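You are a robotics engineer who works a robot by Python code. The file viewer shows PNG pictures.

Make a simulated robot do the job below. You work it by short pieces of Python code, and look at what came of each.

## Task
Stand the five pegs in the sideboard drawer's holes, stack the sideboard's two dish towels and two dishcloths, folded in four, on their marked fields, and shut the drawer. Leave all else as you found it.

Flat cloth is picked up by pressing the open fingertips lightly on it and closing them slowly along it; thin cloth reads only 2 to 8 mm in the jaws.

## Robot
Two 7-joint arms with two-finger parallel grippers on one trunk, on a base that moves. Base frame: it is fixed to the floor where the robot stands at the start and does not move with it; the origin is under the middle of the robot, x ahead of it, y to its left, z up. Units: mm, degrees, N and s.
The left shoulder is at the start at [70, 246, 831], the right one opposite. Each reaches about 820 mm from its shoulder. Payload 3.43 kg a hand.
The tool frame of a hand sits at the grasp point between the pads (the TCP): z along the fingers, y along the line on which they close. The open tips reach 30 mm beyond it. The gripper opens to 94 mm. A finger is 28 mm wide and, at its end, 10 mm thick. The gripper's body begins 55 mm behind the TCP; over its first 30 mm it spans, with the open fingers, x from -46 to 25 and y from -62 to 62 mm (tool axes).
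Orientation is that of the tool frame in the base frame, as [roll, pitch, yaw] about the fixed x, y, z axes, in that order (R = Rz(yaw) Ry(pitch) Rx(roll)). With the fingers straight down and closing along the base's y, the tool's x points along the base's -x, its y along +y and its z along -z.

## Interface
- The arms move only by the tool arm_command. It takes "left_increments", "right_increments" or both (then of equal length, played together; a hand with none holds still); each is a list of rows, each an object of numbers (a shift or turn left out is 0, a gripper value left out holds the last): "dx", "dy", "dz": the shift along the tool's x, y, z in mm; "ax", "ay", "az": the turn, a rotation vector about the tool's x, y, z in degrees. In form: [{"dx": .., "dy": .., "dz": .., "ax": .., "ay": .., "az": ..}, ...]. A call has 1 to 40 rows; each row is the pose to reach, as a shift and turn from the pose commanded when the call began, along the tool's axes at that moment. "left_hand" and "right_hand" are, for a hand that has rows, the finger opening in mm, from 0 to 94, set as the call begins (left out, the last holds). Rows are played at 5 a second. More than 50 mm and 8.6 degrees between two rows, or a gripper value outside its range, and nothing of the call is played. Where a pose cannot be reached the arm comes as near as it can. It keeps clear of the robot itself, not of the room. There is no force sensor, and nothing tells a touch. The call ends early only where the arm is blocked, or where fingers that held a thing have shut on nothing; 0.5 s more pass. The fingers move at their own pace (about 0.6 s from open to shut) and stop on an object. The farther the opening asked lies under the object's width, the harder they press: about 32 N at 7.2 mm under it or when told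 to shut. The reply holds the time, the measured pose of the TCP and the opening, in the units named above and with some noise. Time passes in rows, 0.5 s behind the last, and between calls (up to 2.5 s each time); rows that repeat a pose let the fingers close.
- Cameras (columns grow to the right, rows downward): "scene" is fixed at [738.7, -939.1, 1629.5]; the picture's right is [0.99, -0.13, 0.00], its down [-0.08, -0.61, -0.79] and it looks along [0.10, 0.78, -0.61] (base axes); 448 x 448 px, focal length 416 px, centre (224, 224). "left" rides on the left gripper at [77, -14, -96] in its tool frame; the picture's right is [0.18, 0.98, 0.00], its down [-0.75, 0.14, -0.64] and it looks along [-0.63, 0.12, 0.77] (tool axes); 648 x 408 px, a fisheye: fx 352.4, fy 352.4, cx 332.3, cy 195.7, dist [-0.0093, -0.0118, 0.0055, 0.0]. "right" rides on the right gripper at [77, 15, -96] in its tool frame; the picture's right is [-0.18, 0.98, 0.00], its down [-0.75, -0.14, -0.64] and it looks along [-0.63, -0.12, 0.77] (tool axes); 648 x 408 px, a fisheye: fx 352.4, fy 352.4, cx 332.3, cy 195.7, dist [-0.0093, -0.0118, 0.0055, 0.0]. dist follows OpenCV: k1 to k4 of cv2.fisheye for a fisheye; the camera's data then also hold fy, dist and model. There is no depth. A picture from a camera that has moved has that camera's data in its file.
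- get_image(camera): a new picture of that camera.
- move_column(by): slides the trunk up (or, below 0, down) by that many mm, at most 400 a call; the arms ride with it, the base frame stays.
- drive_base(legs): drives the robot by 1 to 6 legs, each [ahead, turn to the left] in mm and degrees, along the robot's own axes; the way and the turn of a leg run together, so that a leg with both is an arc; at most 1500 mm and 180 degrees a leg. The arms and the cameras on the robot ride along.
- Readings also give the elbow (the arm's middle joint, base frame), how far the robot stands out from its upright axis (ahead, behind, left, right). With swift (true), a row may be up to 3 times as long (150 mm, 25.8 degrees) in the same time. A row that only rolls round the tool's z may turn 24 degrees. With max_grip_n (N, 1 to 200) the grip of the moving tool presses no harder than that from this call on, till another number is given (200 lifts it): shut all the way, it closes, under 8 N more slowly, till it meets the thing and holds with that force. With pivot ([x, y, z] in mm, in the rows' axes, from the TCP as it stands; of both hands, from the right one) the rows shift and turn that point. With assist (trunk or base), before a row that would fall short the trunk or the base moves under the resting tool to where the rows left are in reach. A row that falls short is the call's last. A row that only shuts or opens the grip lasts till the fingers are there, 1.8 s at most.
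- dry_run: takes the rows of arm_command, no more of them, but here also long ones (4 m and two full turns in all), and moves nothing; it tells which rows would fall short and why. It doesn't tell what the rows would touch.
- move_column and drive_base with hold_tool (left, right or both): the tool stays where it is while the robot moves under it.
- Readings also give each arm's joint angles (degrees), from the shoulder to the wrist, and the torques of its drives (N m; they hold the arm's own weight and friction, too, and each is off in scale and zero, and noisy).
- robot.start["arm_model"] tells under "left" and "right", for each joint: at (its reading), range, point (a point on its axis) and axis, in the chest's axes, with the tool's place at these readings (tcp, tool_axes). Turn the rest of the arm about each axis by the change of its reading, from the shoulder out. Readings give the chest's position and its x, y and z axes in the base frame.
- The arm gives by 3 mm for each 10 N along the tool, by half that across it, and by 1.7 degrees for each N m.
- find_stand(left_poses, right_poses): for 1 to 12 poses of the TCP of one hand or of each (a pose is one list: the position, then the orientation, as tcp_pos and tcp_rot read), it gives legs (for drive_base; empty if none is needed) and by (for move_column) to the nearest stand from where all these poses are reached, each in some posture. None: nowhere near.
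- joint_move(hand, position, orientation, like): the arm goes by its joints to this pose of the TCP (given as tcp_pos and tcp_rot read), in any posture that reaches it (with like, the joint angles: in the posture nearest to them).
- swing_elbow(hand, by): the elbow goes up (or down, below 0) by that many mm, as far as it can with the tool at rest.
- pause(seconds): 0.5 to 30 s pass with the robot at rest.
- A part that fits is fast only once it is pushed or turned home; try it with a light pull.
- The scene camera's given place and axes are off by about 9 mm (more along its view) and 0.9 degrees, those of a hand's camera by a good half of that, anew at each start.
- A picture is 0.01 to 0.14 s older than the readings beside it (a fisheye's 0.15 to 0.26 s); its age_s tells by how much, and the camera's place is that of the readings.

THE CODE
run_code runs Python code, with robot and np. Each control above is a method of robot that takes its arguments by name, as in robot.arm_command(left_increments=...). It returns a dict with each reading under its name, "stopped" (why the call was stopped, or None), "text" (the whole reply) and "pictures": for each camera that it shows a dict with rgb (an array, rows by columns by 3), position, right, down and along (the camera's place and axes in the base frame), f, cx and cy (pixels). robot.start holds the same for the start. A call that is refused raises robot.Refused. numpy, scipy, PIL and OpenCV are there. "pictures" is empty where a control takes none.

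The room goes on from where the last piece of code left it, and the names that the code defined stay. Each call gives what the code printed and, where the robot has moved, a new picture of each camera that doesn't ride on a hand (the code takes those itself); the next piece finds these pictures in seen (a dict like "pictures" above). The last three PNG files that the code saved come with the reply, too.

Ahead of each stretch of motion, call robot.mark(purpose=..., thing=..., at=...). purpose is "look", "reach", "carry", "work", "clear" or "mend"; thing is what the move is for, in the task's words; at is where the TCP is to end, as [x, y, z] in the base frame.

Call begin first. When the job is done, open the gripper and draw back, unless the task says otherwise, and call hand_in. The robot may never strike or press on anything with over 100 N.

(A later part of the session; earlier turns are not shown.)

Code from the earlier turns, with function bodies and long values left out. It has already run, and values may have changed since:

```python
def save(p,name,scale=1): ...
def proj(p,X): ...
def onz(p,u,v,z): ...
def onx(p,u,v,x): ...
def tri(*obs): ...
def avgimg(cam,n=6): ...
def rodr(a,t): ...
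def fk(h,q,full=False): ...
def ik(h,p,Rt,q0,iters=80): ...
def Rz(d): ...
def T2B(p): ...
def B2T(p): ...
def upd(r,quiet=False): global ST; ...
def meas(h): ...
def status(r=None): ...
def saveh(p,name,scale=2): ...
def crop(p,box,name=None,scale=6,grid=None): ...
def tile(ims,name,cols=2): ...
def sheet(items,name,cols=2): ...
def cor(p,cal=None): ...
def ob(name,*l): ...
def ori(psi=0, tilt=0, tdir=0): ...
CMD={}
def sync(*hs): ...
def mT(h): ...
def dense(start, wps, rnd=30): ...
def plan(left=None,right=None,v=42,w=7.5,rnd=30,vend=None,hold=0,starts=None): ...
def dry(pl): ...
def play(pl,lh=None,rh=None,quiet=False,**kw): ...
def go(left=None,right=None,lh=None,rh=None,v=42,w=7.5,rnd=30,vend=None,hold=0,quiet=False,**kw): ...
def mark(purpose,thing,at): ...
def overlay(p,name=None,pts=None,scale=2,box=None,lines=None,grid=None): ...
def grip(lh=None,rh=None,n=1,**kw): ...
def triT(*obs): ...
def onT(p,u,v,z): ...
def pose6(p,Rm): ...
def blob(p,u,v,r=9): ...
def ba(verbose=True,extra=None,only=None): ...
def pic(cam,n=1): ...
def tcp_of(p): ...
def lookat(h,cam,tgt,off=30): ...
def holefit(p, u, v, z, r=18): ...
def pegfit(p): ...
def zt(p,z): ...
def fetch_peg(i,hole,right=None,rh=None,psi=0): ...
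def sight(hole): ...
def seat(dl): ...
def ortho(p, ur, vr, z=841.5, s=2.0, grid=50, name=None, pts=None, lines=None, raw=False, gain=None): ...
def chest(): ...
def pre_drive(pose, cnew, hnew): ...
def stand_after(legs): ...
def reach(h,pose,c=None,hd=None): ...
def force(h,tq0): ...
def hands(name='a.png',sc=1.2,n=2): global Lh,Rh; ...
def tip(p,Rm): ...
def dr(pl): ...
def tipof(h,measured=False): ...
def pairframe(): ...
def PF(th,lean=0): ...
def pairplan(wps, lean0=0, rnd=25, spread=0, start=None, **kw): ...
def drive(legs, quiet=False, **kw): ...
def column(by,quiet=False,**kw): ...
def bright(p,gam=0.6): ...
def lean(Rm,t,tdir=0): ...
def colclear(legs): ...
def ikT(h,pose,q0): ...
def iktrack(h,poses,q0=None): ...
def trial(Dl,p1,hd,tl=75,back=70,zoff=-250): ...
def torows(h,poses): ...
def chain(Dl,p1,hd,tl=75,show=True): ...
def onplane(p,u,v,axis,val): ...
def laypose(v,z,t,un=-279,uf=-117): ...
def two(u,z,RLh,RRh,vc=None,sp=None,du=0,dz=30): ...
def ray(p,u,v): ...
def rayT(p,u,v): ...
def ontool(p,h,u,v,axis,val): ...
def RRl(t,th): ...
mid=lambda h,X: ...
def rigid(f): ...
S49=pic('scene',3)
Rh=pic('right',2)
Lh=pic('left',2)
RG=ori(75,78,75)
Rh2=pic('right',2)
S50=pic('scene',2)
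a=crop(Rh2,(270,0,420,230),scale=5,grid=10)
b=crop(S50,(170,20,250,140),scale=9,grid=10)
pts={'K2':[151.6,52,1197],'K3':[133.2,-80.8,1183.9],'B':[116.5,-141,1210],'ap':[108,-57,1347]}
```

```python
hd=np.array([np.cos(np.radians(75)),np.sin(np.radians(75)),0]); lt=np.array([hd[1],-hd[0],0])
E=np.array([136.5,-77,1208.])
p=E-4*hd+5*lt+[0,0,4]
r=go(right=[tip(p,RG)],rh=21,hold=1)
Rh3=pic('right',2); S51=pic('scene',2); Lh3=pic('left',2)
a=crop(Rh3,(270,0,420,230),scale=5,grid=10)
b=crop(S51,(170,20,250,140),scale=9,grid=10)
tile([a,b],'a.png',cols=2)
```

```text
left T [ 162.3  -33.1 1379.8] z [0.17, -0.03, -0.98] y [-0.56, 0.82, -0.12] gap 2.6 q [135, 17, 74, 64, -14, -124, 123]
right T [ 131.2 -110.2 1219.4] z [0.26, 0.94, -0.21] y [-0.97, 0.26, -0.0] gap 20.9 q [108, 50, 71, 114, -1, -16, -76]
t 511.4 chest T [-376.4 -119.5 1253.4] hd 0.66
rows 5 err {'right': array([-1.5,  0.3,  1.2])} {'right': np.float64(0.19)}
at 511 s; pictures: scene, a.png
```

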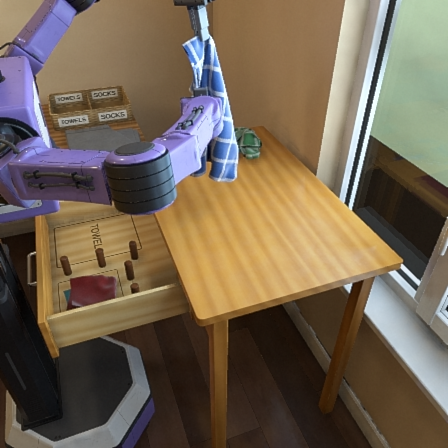

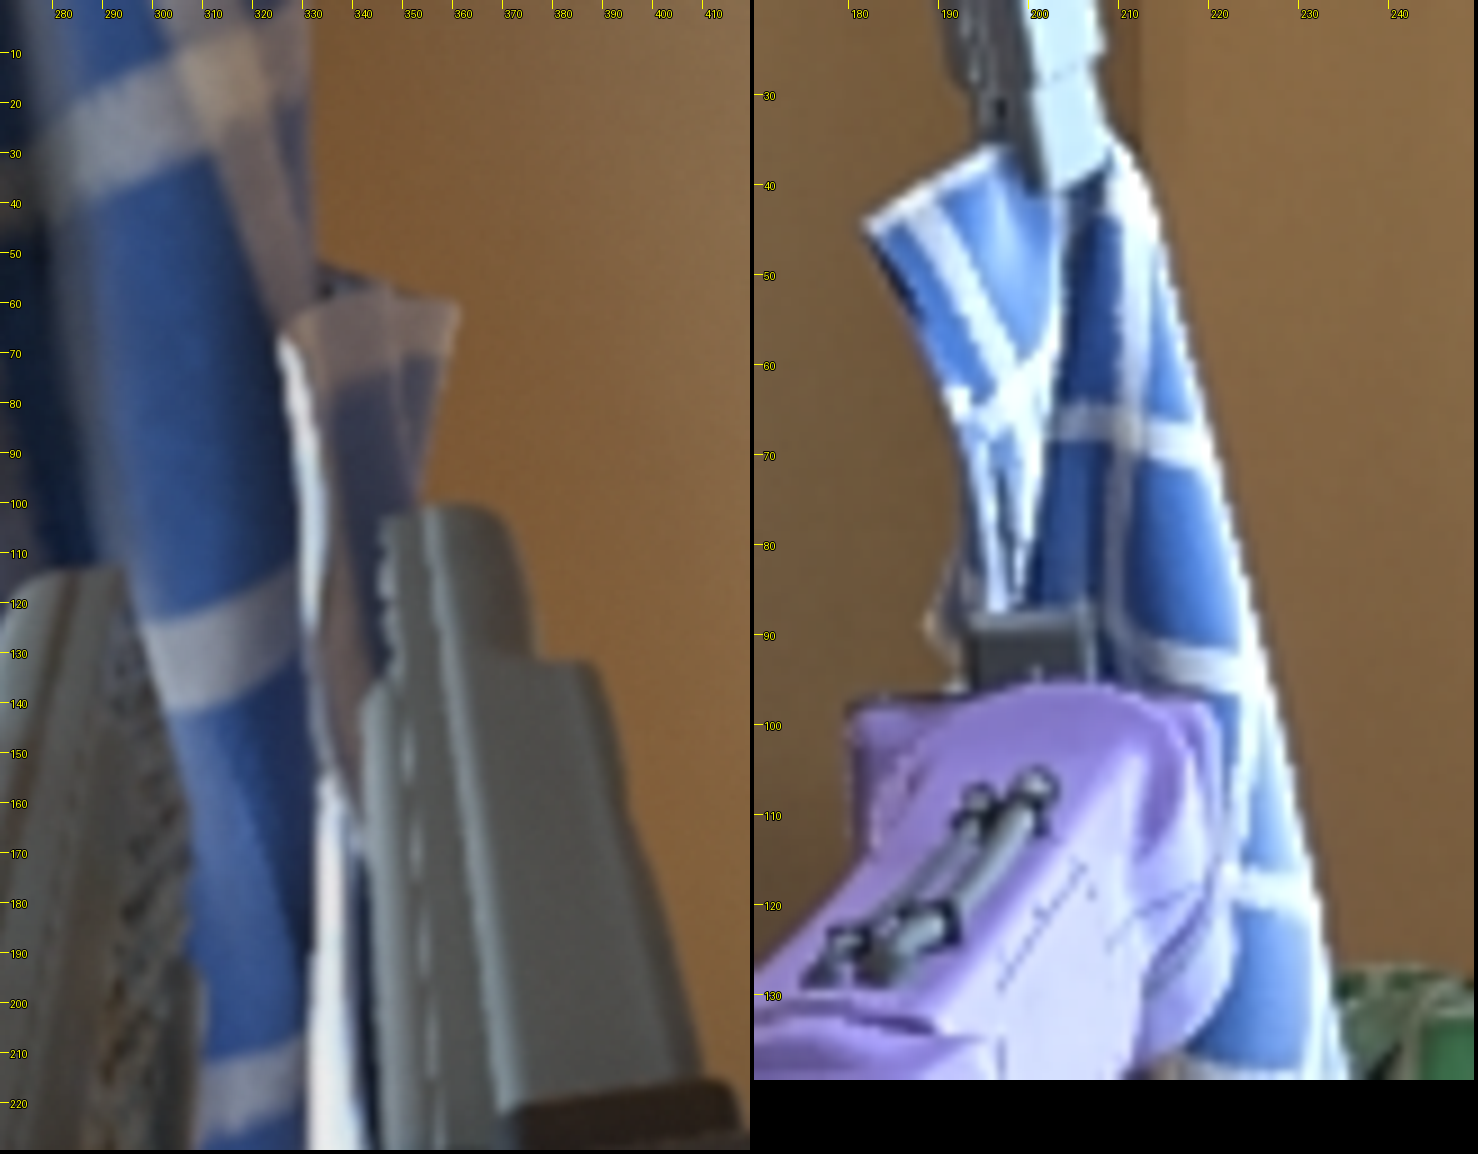

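```python
k3=triT((Rh,336,61),(Rh2,329.5,61),(Rh3,326.5,68)); print('K3',k3)
k2=triT((Rh,355,58),(Rh2,355,58),(Rh3,361.5,60)); print('K2',k2)
k2s=triT((Rh3,361.5,60),(S49,193,107)); print('K2s',k2s)
mg=triT((Rh,339.5,108),(Rh2,336,122),(Rh3,335,157)); print('mg',mg)
tp=tipof('right',True); print(tp)
for n,k in (('k3',k3),('k2',k2),('k2s',k2s),('mg',mg)):
    print(n,np.round(RG.T@(k[0]-tp),1))
# edge points at given depth
for nm,px,z in (('K3 edge',(332,105),4),('K3 edge',(331,130),4),('K2 edge',(352.5,100),22)):
    o,d=rayT(Rh3,*px); 
    s=(z-(RG.T@(o-tp))[2])/(RG.T@d)[2]
    print(nm,np.round(RG.T@(o+s*d-tp),1))
for nm,px in (('pad R',(346,103)),('pad L',(296,113))):
    o,d=rayT(Rh3,*px); s=(0-(RG.T@(o-tp))[2])/(RG.T@d)[2]; print(nm,np.round(RG.T@(o+s*d-tp),1))
```

```text
K3 (array([ 134.8,  -75.1, 1184.3]), [0.2, 0.2, 0.1])
K2 (array([ 138.3,    4.9, 1192.1]), [0.5, 0.4, 0.5])
K2s (array([ 127. ,  -54.9, 1185.4]), [3.3, 3.3])
mg (array([ 138.7,  -75.3, 1226.8]), [0.6, 0.6, 0.0])
[ 138.8  -81.9 1213.2]
k3 [27.1  5.6 11.4]
k2 [ 3.2 23.  86.3]
k2s [22.4 18.5 28.3]
mg [-14.6   1.9   3.4]
K3 edge [12.2  5.4  4. ]
K3 edge [-0.1  2.6  4. ]
K2 edge [ 4.9 14.2 22. ]
pad R [13.9 11.7 -0. ]
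pad L [ 13.2 -10.2   0. ]
at 511 s; pictures: none, as the robot has not moved
```

```python
p0=tipof('right')
p=p0+RG@np.array([0,-2.0,28])
r=go(right=[tip(p,RG)],v=20)
Rh4=pic('right',2)
a=crop(Rh4,(270,0,420,230),scale=5,grid=10,name='a.png')
```

```text
left T [ 162.3  -33.3 1379.9] z [0.17, -0.03, -0.98] y [-0.56, 0.82, -0.12] gap 2.6 q [135, 17, 74, 64, -14, -124, 123]
right T [ 140.4  -84.4 1213.4] z [0.26, 0.94, -0.21] y [-0.97, 0.26, -0.0] gap 20.9 q [106, 45, 72, 110, -1, -13, -76]
t 513.2 chest T [-376.6 -119.7 1253.4] hd 0.66
rows 4 err {'right': array([-1.3,  0.2,  1. ])} {'right': np.float64(0.22)}
at 513 s; pictures: scene, a.png
```

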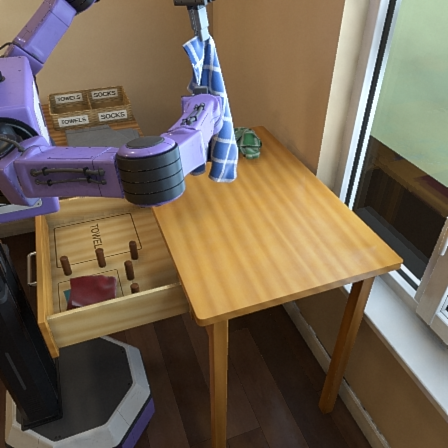

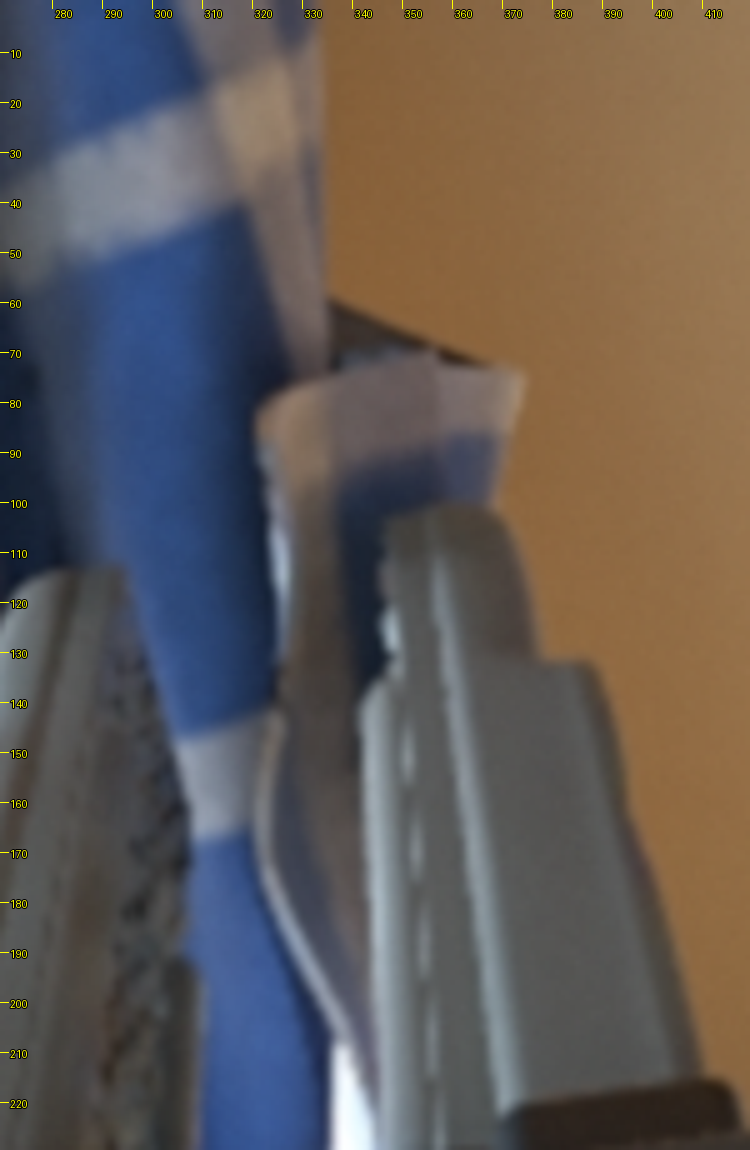

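```python
tp=tipof('right',True)
for n,k in (('k3',k3[0]),('mg',mg[0]),('k2',k2[0]),('k2s',k2s[0])):
    print(n,np.round(proj(Rh4,T2B(k)),1),np.round(proj(Rh3,T2B(k)),1),np.round(RG.T@(k-tp),1))
S52=pic('scene',2); Lh4=pic('left',2)
a=crop(S52,(170,20,250,140),scale=9,grid=10)
b=crop(Lh4,(260,0,460,200),scale=5,grid=20)
tile([a,b],'a.png')
overlay(Rh4,'r.png',scale=2.2)
```

```text
k3 [339.1 101.8] [332.8  74.6] [ 27.    7.9 -16.6]
mg [348.1 209.6] [341.3 168.6] [-14.8   4.1 -24.7]
k2 [375.6  79.8] [367.4  64.5] [ 3.  25.2 58.2]
k2s [373.5  89.7] [362.5  67.1] [22.2 20.7  0.2]
at 514 s; pictures: a.png, r.png
```

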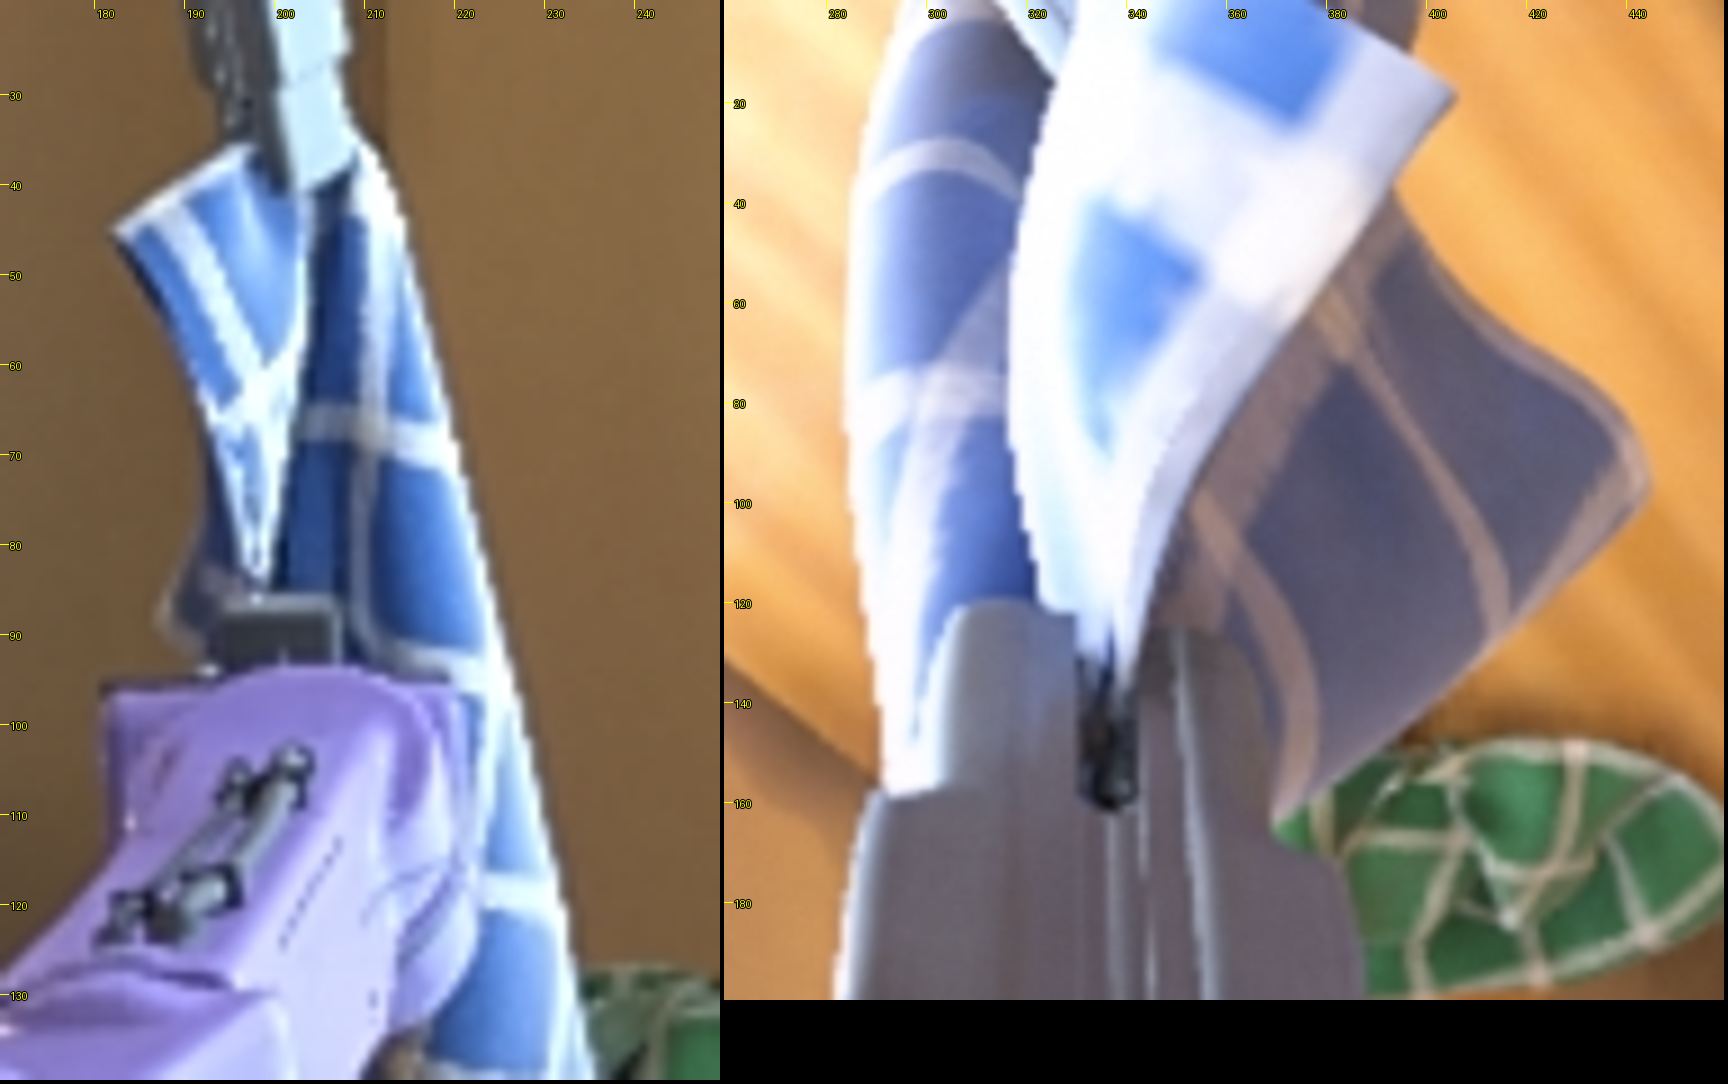

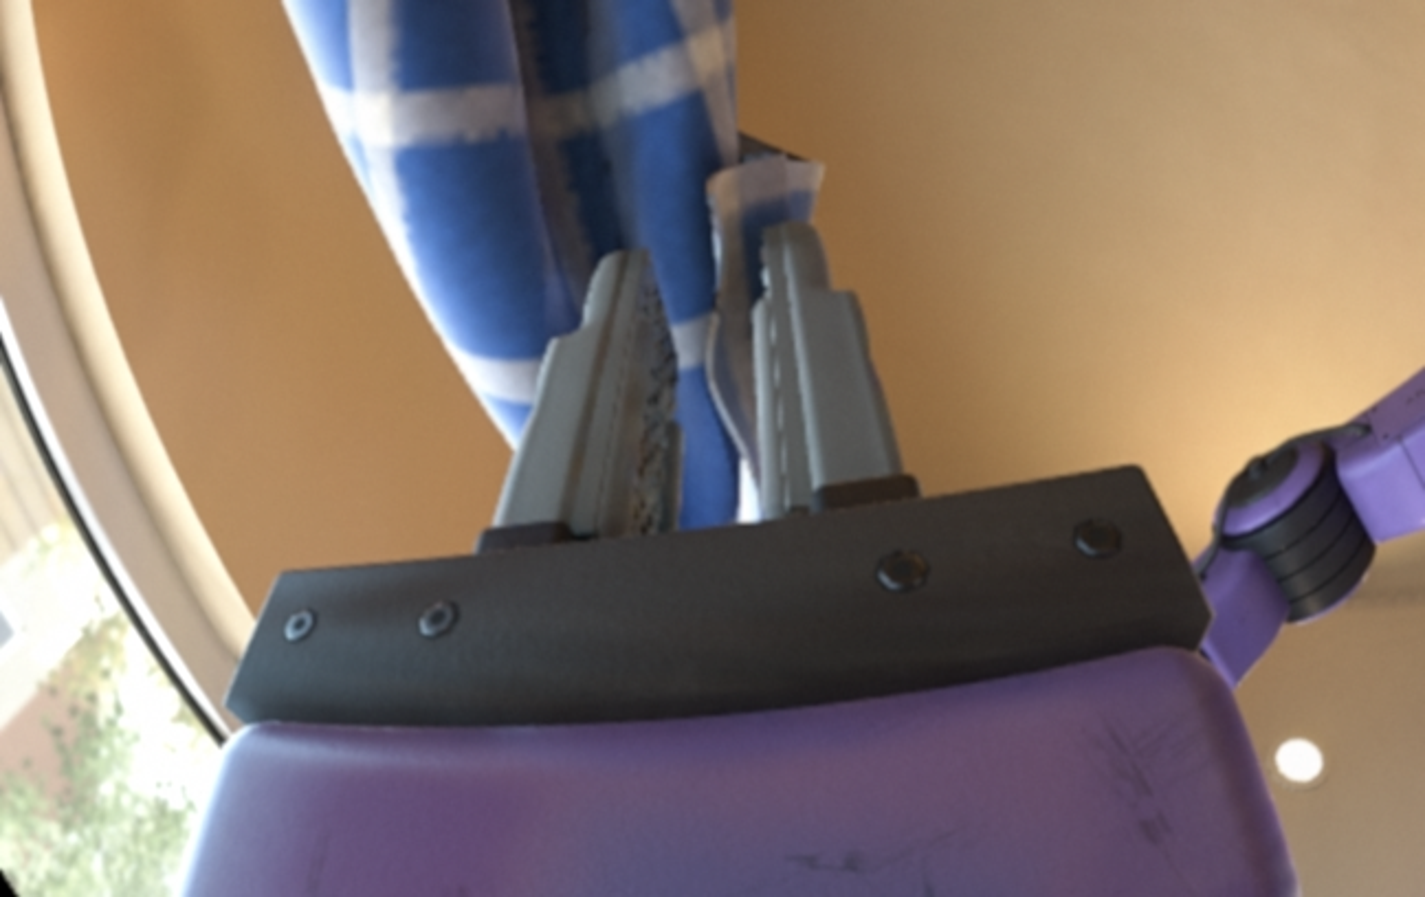

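```python
def intool(P,px,R,tp,axis,val):
    o,d=rayT(P,*px); o=R.T@(o-tp); d=R.T@d
    return o+d*(val-o[axis])/d[axis]
for px,x in (((321,82),27),((321,82),29),((321,82),25),((325,140),2),((337,208),-15),((357,70),27),((357,70),22),((374,75),10),((374,75),22)):
    print(px,x,np.round(intool(Rh4,px,RG,tp,0,x),1))
```

```text
(321, 82) 27 [27.   3.7 -5.2]
(321, 82) 29 [ 29.    4.3 -10.5]
(321, 82) 25 [25.   3.2  0.1]
(325, 140) 2 [ 2.   0.6 -8.3]
(337, 208) -15 [-15.    2.5 -33. ]
(357, 70) 27 [27.  18.6  2. ]
(357, 70) 22 [22.  18.7 16.1]
(374, 75) 10 [10.  27.2 38. ]
(374, 75) 22 [22.  25.5  6.5]
at 514 s; pictures: none, as the robot has not moved
```

```python
p0=tipof('right')
p=p0+RG@np.array([0,7.0,0])
r=go(right=[tip(p,RG)],v=20,hold=1)
Rh5=pic('right',2)
a=crop(Rh5,(270,0,420,230),scale=5,grid=10,name='a.png')
tp=tipof('right',True)
for n,k in (('k3',k3[0]),('mg',mg[0])):
    print(n,np.round(proj(Rh5,T2B(k)),1),np.round(RG.T@(k-tp),1))
```

```text
left T [ 162.   -33.3 1380. ] z [0.17, -0.03, -0.98] y [-0.56, 0.82, -0.12] gap 2.6 q [135, 17, 74, 64, -14, -124, 123]
right T [ 133.3  -82.7 1214. ] z [0.26, 0.94, -0.21] y [-0.97, 0.26, -0.0] gap 20.9 q [106, 45, 72, 112, -1, -12, -77]
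t 514.3 chest T [-376.8 -119.8 1253.4] hd 0.66
rows 2 err {'right': array([-1.6,  0. ,  1.6])} {'right': np.float64(0.3)}
k3 [317.9 103.6] [ 27.5   0.6 -16.2]
mg [329.5 210.7] [-14.3  -3.1 -24.3]
at 514 s; pictures: scene, a.png
```

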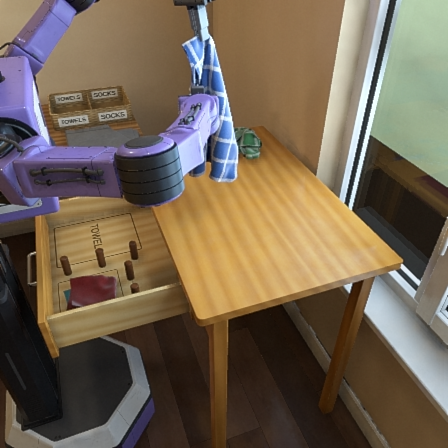

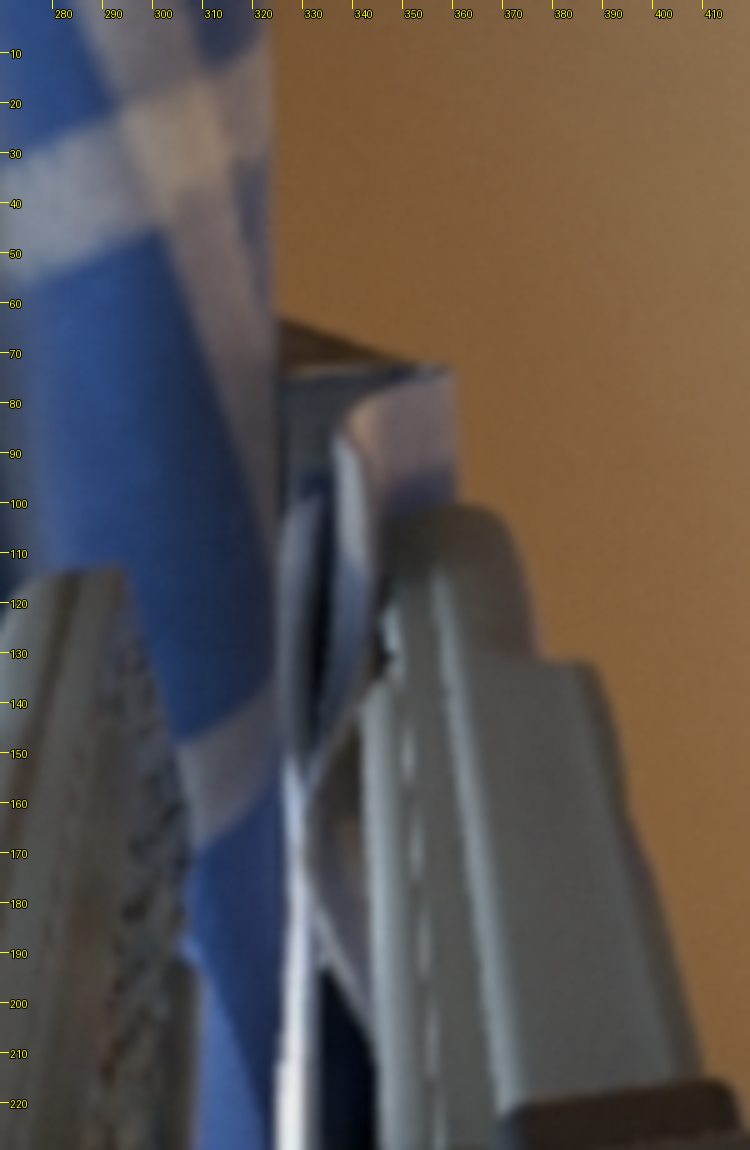

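```python
p0=tipof('right')
p=p0+RG@np.array([0,4.0,3])
r=go(right=[tip(p,RG)],rh=0,v=20,hold=3,max_grip_n=200)
Rh6=pic('right',2); S53=pic('scene',2)
a=crop(Rh6,(270,0,420,230),scale=5,grid=10)
b=crop(S53,(170,20,250,140),scale=9,grid=10)
tile([a,b],'a.png')
```

```text
left T [ 162.2  -33.5 1379.9] z [0.17, -0.03, -0.98] y [-0.56, 0.82, -0.12] gap 2.6 q [135, 17, 74, 64, -14, -124, 123]
right T [ 130.4  -79.1 1213.6] z [0.26, 0.94, -0.21] y [-0.97, 0.26, -0.0] gap 2.2 q [106, 45, 72, 112, -2, -11, -77]
t 516.1 chest T [-376.6 -119.9 1253.4] hd 0.66
rows 4 err {'right': array([-1.5, -0.2,  1.8])} {'right': np.float64(0.27)}
at 516 s; pictures: scene, a.png
```

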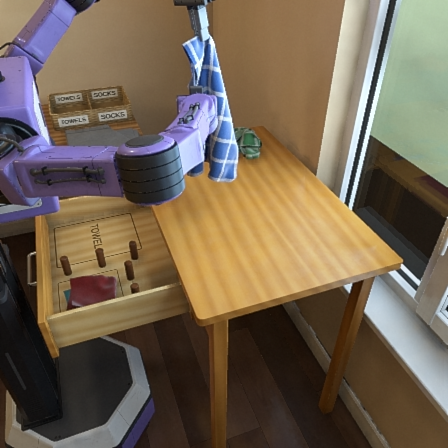

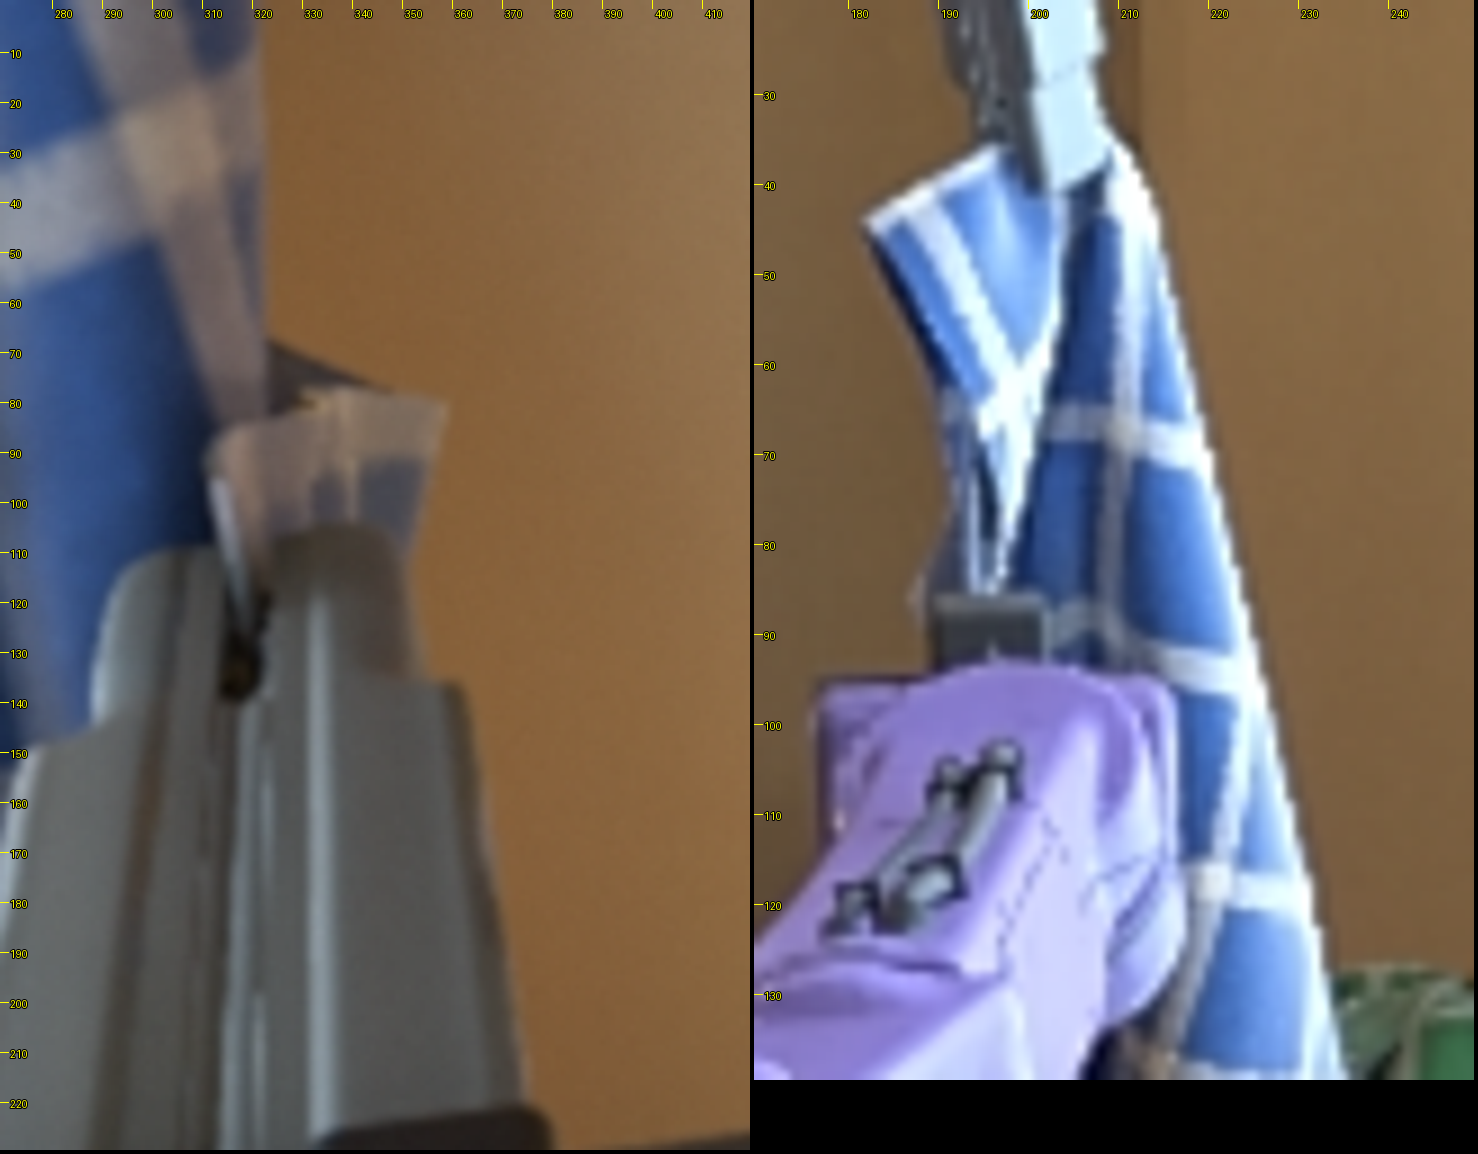

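```python
R1=ori(85,45,55); R2=ori(90,25,0)
pl1=plan(right=[tip([160,-150,1290],R1)])
print(dr(pl1))
RLg=ori(-50,72,-50)
Lc=CMD['left']
print(Lc[0], type(Lc))
Lpath=[tip([160,30,1375],ori(15,20,-25)),tip([120,110,1270],ori(-25,50,-45)),tip([90,80,1130],RLg)]
Rpath=[tip([160,-150,1290],R1),tip([175,-150,1335],R2)]
print(iktrack('left',Lpath))
print(iktrack('right',Rpath+[tip([175,-150,1335],ori(40,25,0)),tip([175,-150,1335],ori(-10,25,0)),tip([175,-150,1335],ori(-60,25,0))]))
```

```text
8 rows: every row is in reach
True
[ 164.   -34.1 1379.2] <class 'tuple'>
[([134, 34, 84, 78, -25, -119, 102], 0), ([108, 82, 100, 121, -50, -73, 36], 0), ([95, 98, 74, 136, -46, -19, -45], 0)]
[([162, 26, 35, 105, -3, -40, -47], 0), ([164, -3, 33, 78, 1, -78, -31], 0), ([168, -11, 23, 78, 15, -76, 10], 0), ([168, -11, 23, 78, 15, -76, 60], 0), ([168, -11, 23, 78, 15, -76, 110], 0)]
at 517 s; pictures: scene
```

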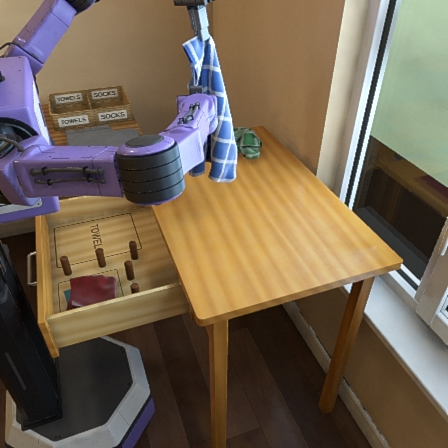

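```python
mark('work','blue towel',[175,-150,1335])
r=play(pl1,quiet=True)
mark('reach','blue towel second corner',[90,80,1130])
pl=plan(left=[tipof('left') if False else tip([169,-33,1352],ori(35,10,-10))]+Lpath[:1],right=[Rpath[1]],hold=0)
r=grip(lh=40,n=2)
pl=plan(left=Lpath,right=[Rpath[1]])
print(dr(pl))
r=play(pl)
S=pic('scene',2); Lh=pic('left',2); Rh=pic('right',2)
tile([crop(S,(120,0,320,220),scale=4),overlay(Lh,scale=1.4),overlay(Rh,scale=1.4)],'a.png',cols=2)
```

```text
left T [ 162.4  -33.3 1379.7] z [0.17, -0.03, -0.98] y [-0.56, 0.82, -0.12] gap 39.6 q [135, 17, 74, 64, -14, -123, 123]
right T [ 145.5 -167.8 1312.9] z [0.41, 0.58, -0.71] y [-0.91, 0.21, -0.36] gap 2.2 q [162, 27, 36, 105, -4, -40, -46]
t 519.6 chest T [-376.7 -119.8 1253.4] hd 0.66
rows 2 err {'left': array([-1.6,  0.8,  0.5])} {'left': np.float64(0.17)}
16 rows: every row is in reach
True
left T [  70.   103.5 1140.3] z [0.61, -0.73, -0.31] y [0.76, 0.64, 0.0] gap 39.6 q [100, 99, 70, 136, -48, -20, -44]
right T [ 159.9 -150.3 1364.1] z [0.43, -0.0, -0.9] y [-0.9, 0.0, -0.43] gap 2.2 q [164, -2, 34, 78, 0, -79, -30]
t 523.3 chest T [-376.8 -119.8 1253.5] hd 0.66
rows 16 err {'left': array([-1.7,  1.7,  1. ]), 'right': array([-2.4, -0.3,  1.9])} {'left': np.float64(0.14), 'right': np.float64(0.3)}
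at 523 s; pictures: scene, a.png
```

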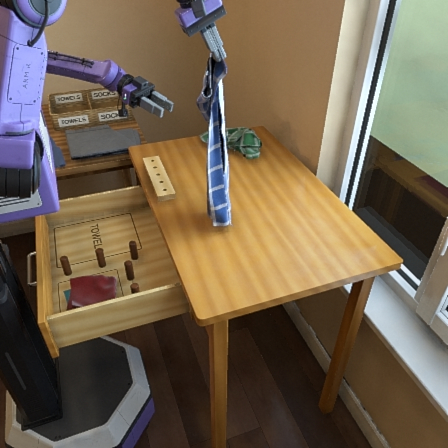

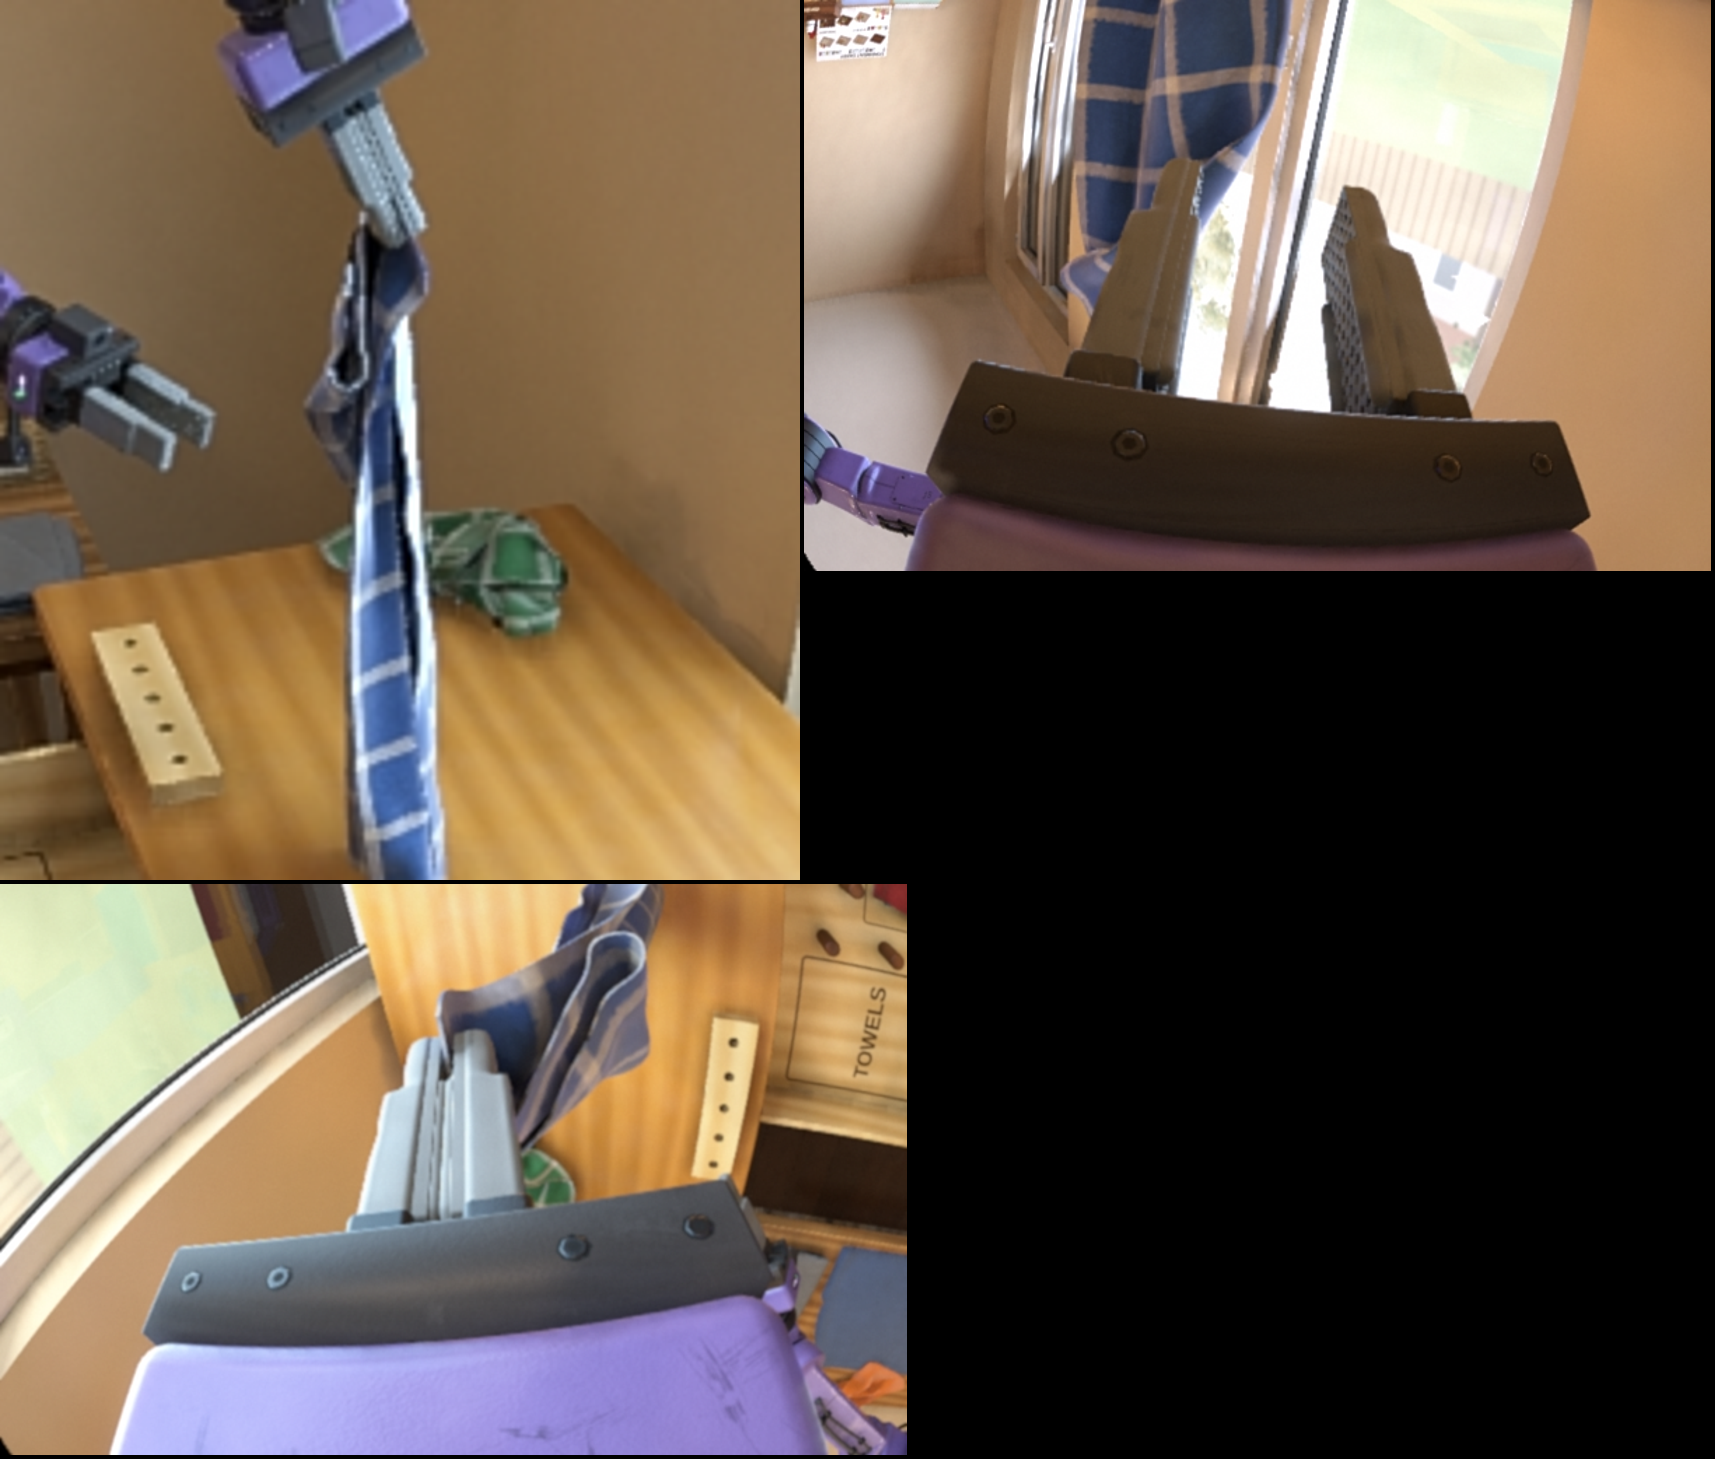

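```python
S54=pic('scene',4); Rh7=pic('right',3); Lh7=pic('left',3)
tile([crop(S54,(185,30,245,130),scale=11,grid=10),crop(Rh7,(290,0,490,220),scale=5,grid=20)],'a.png')
crop(Lh7,(150,0,400,290),scale=4,grid=20,name='b.png')
```

```text
at 525 s; pictures: a.png, b.png
```

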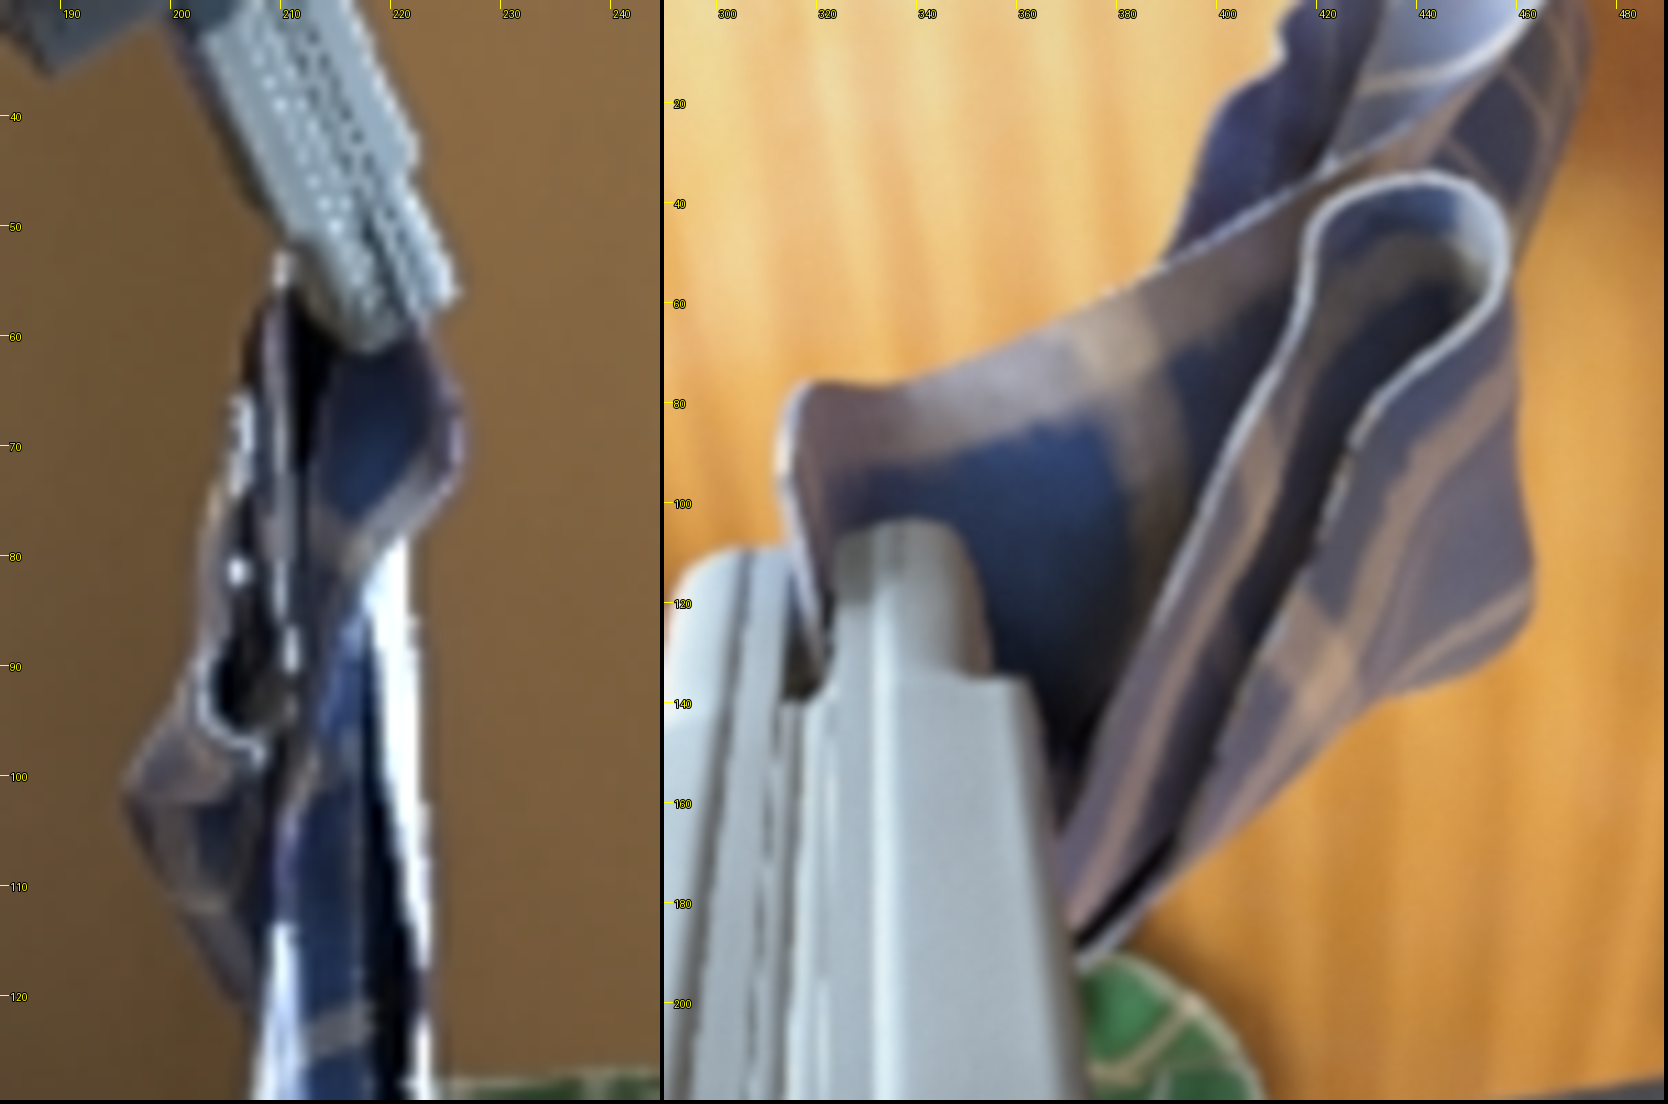

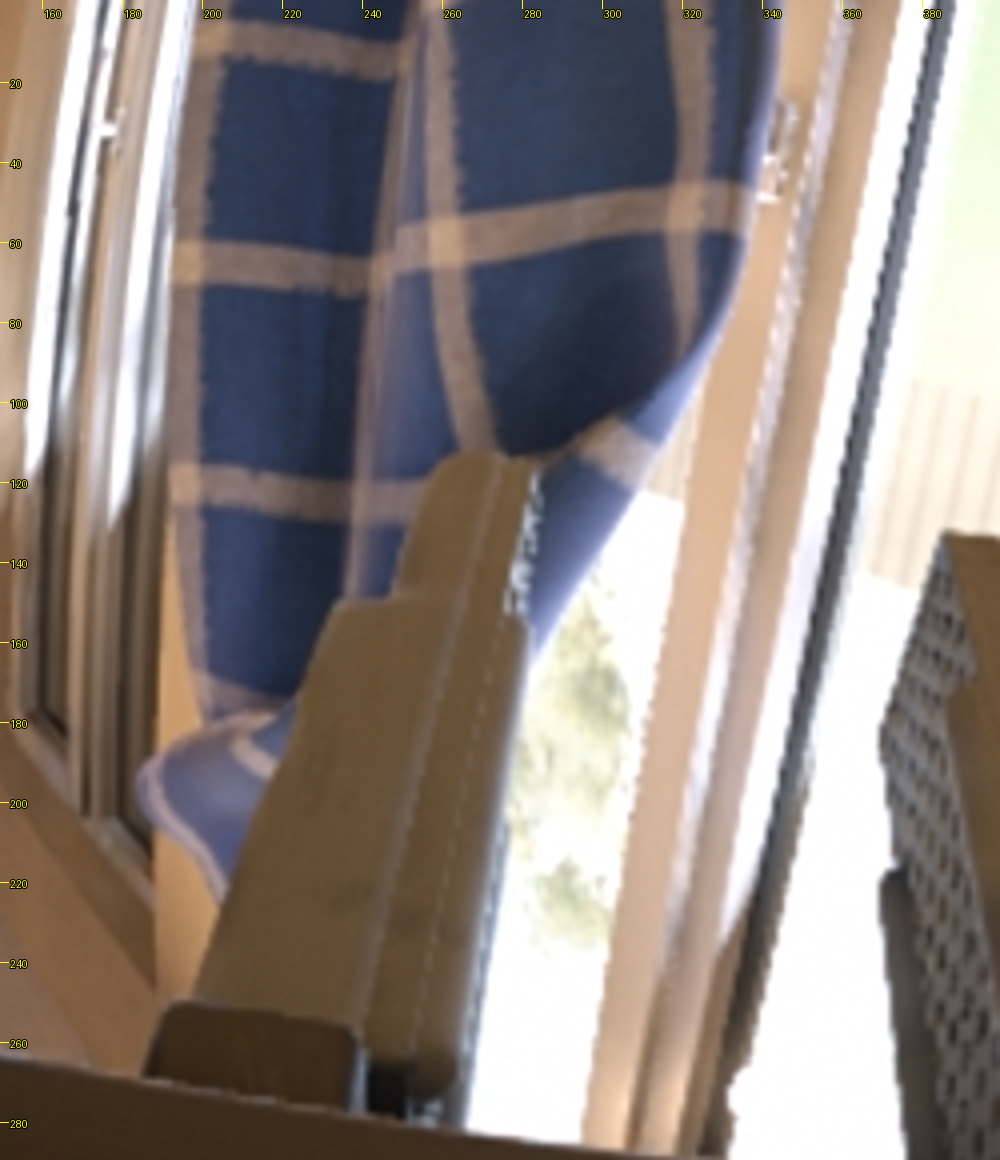

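```python
print('loop',triT((Rh7,440,36),(S54,206,97)))
print('loop L',triT((Rh7,440,36),(Lh7,184,197)))
print('pleat',triT((Rh7,368,185),(S54,210,52)))
print('pleat2',triT((Rh7,372,191),(S54,208,58)))
print('bulge',triT((Rh7,463,125),(S54,196,101)))
print('bulge L',triT((S54,196,101),(Lh7,282,115)))
print(tipof('right',True))
overlay(Lh7,'b.png',scale=2,pts=None)
crop(S54,(185,90,245,240),scale=8,grid=10,name='a.png')
```

```text
loop (array([ 132.3, -170.6, 1254.4]), [2.0, 2.0])
loop L (array([ 129.8, -176. , 1267.7]), [2.4, 2.4])
pleat (array([ 153.9, -130.1, 1344.1]), [1.9, 1.9])
pleat2 (array([ 158.3, -109.9, 1325.3]), [1.0, 1.0])
bulge (array([ 127.3,  -91.8, 1216. ]), [1.1, 1.1])
bulge L (array([ 148. ,  -19.9, 1161.3]), [23.7, 23.7])
[ 172.7 -150.4 1337. ]
at 525 s; pictures: b.png, a.png
```

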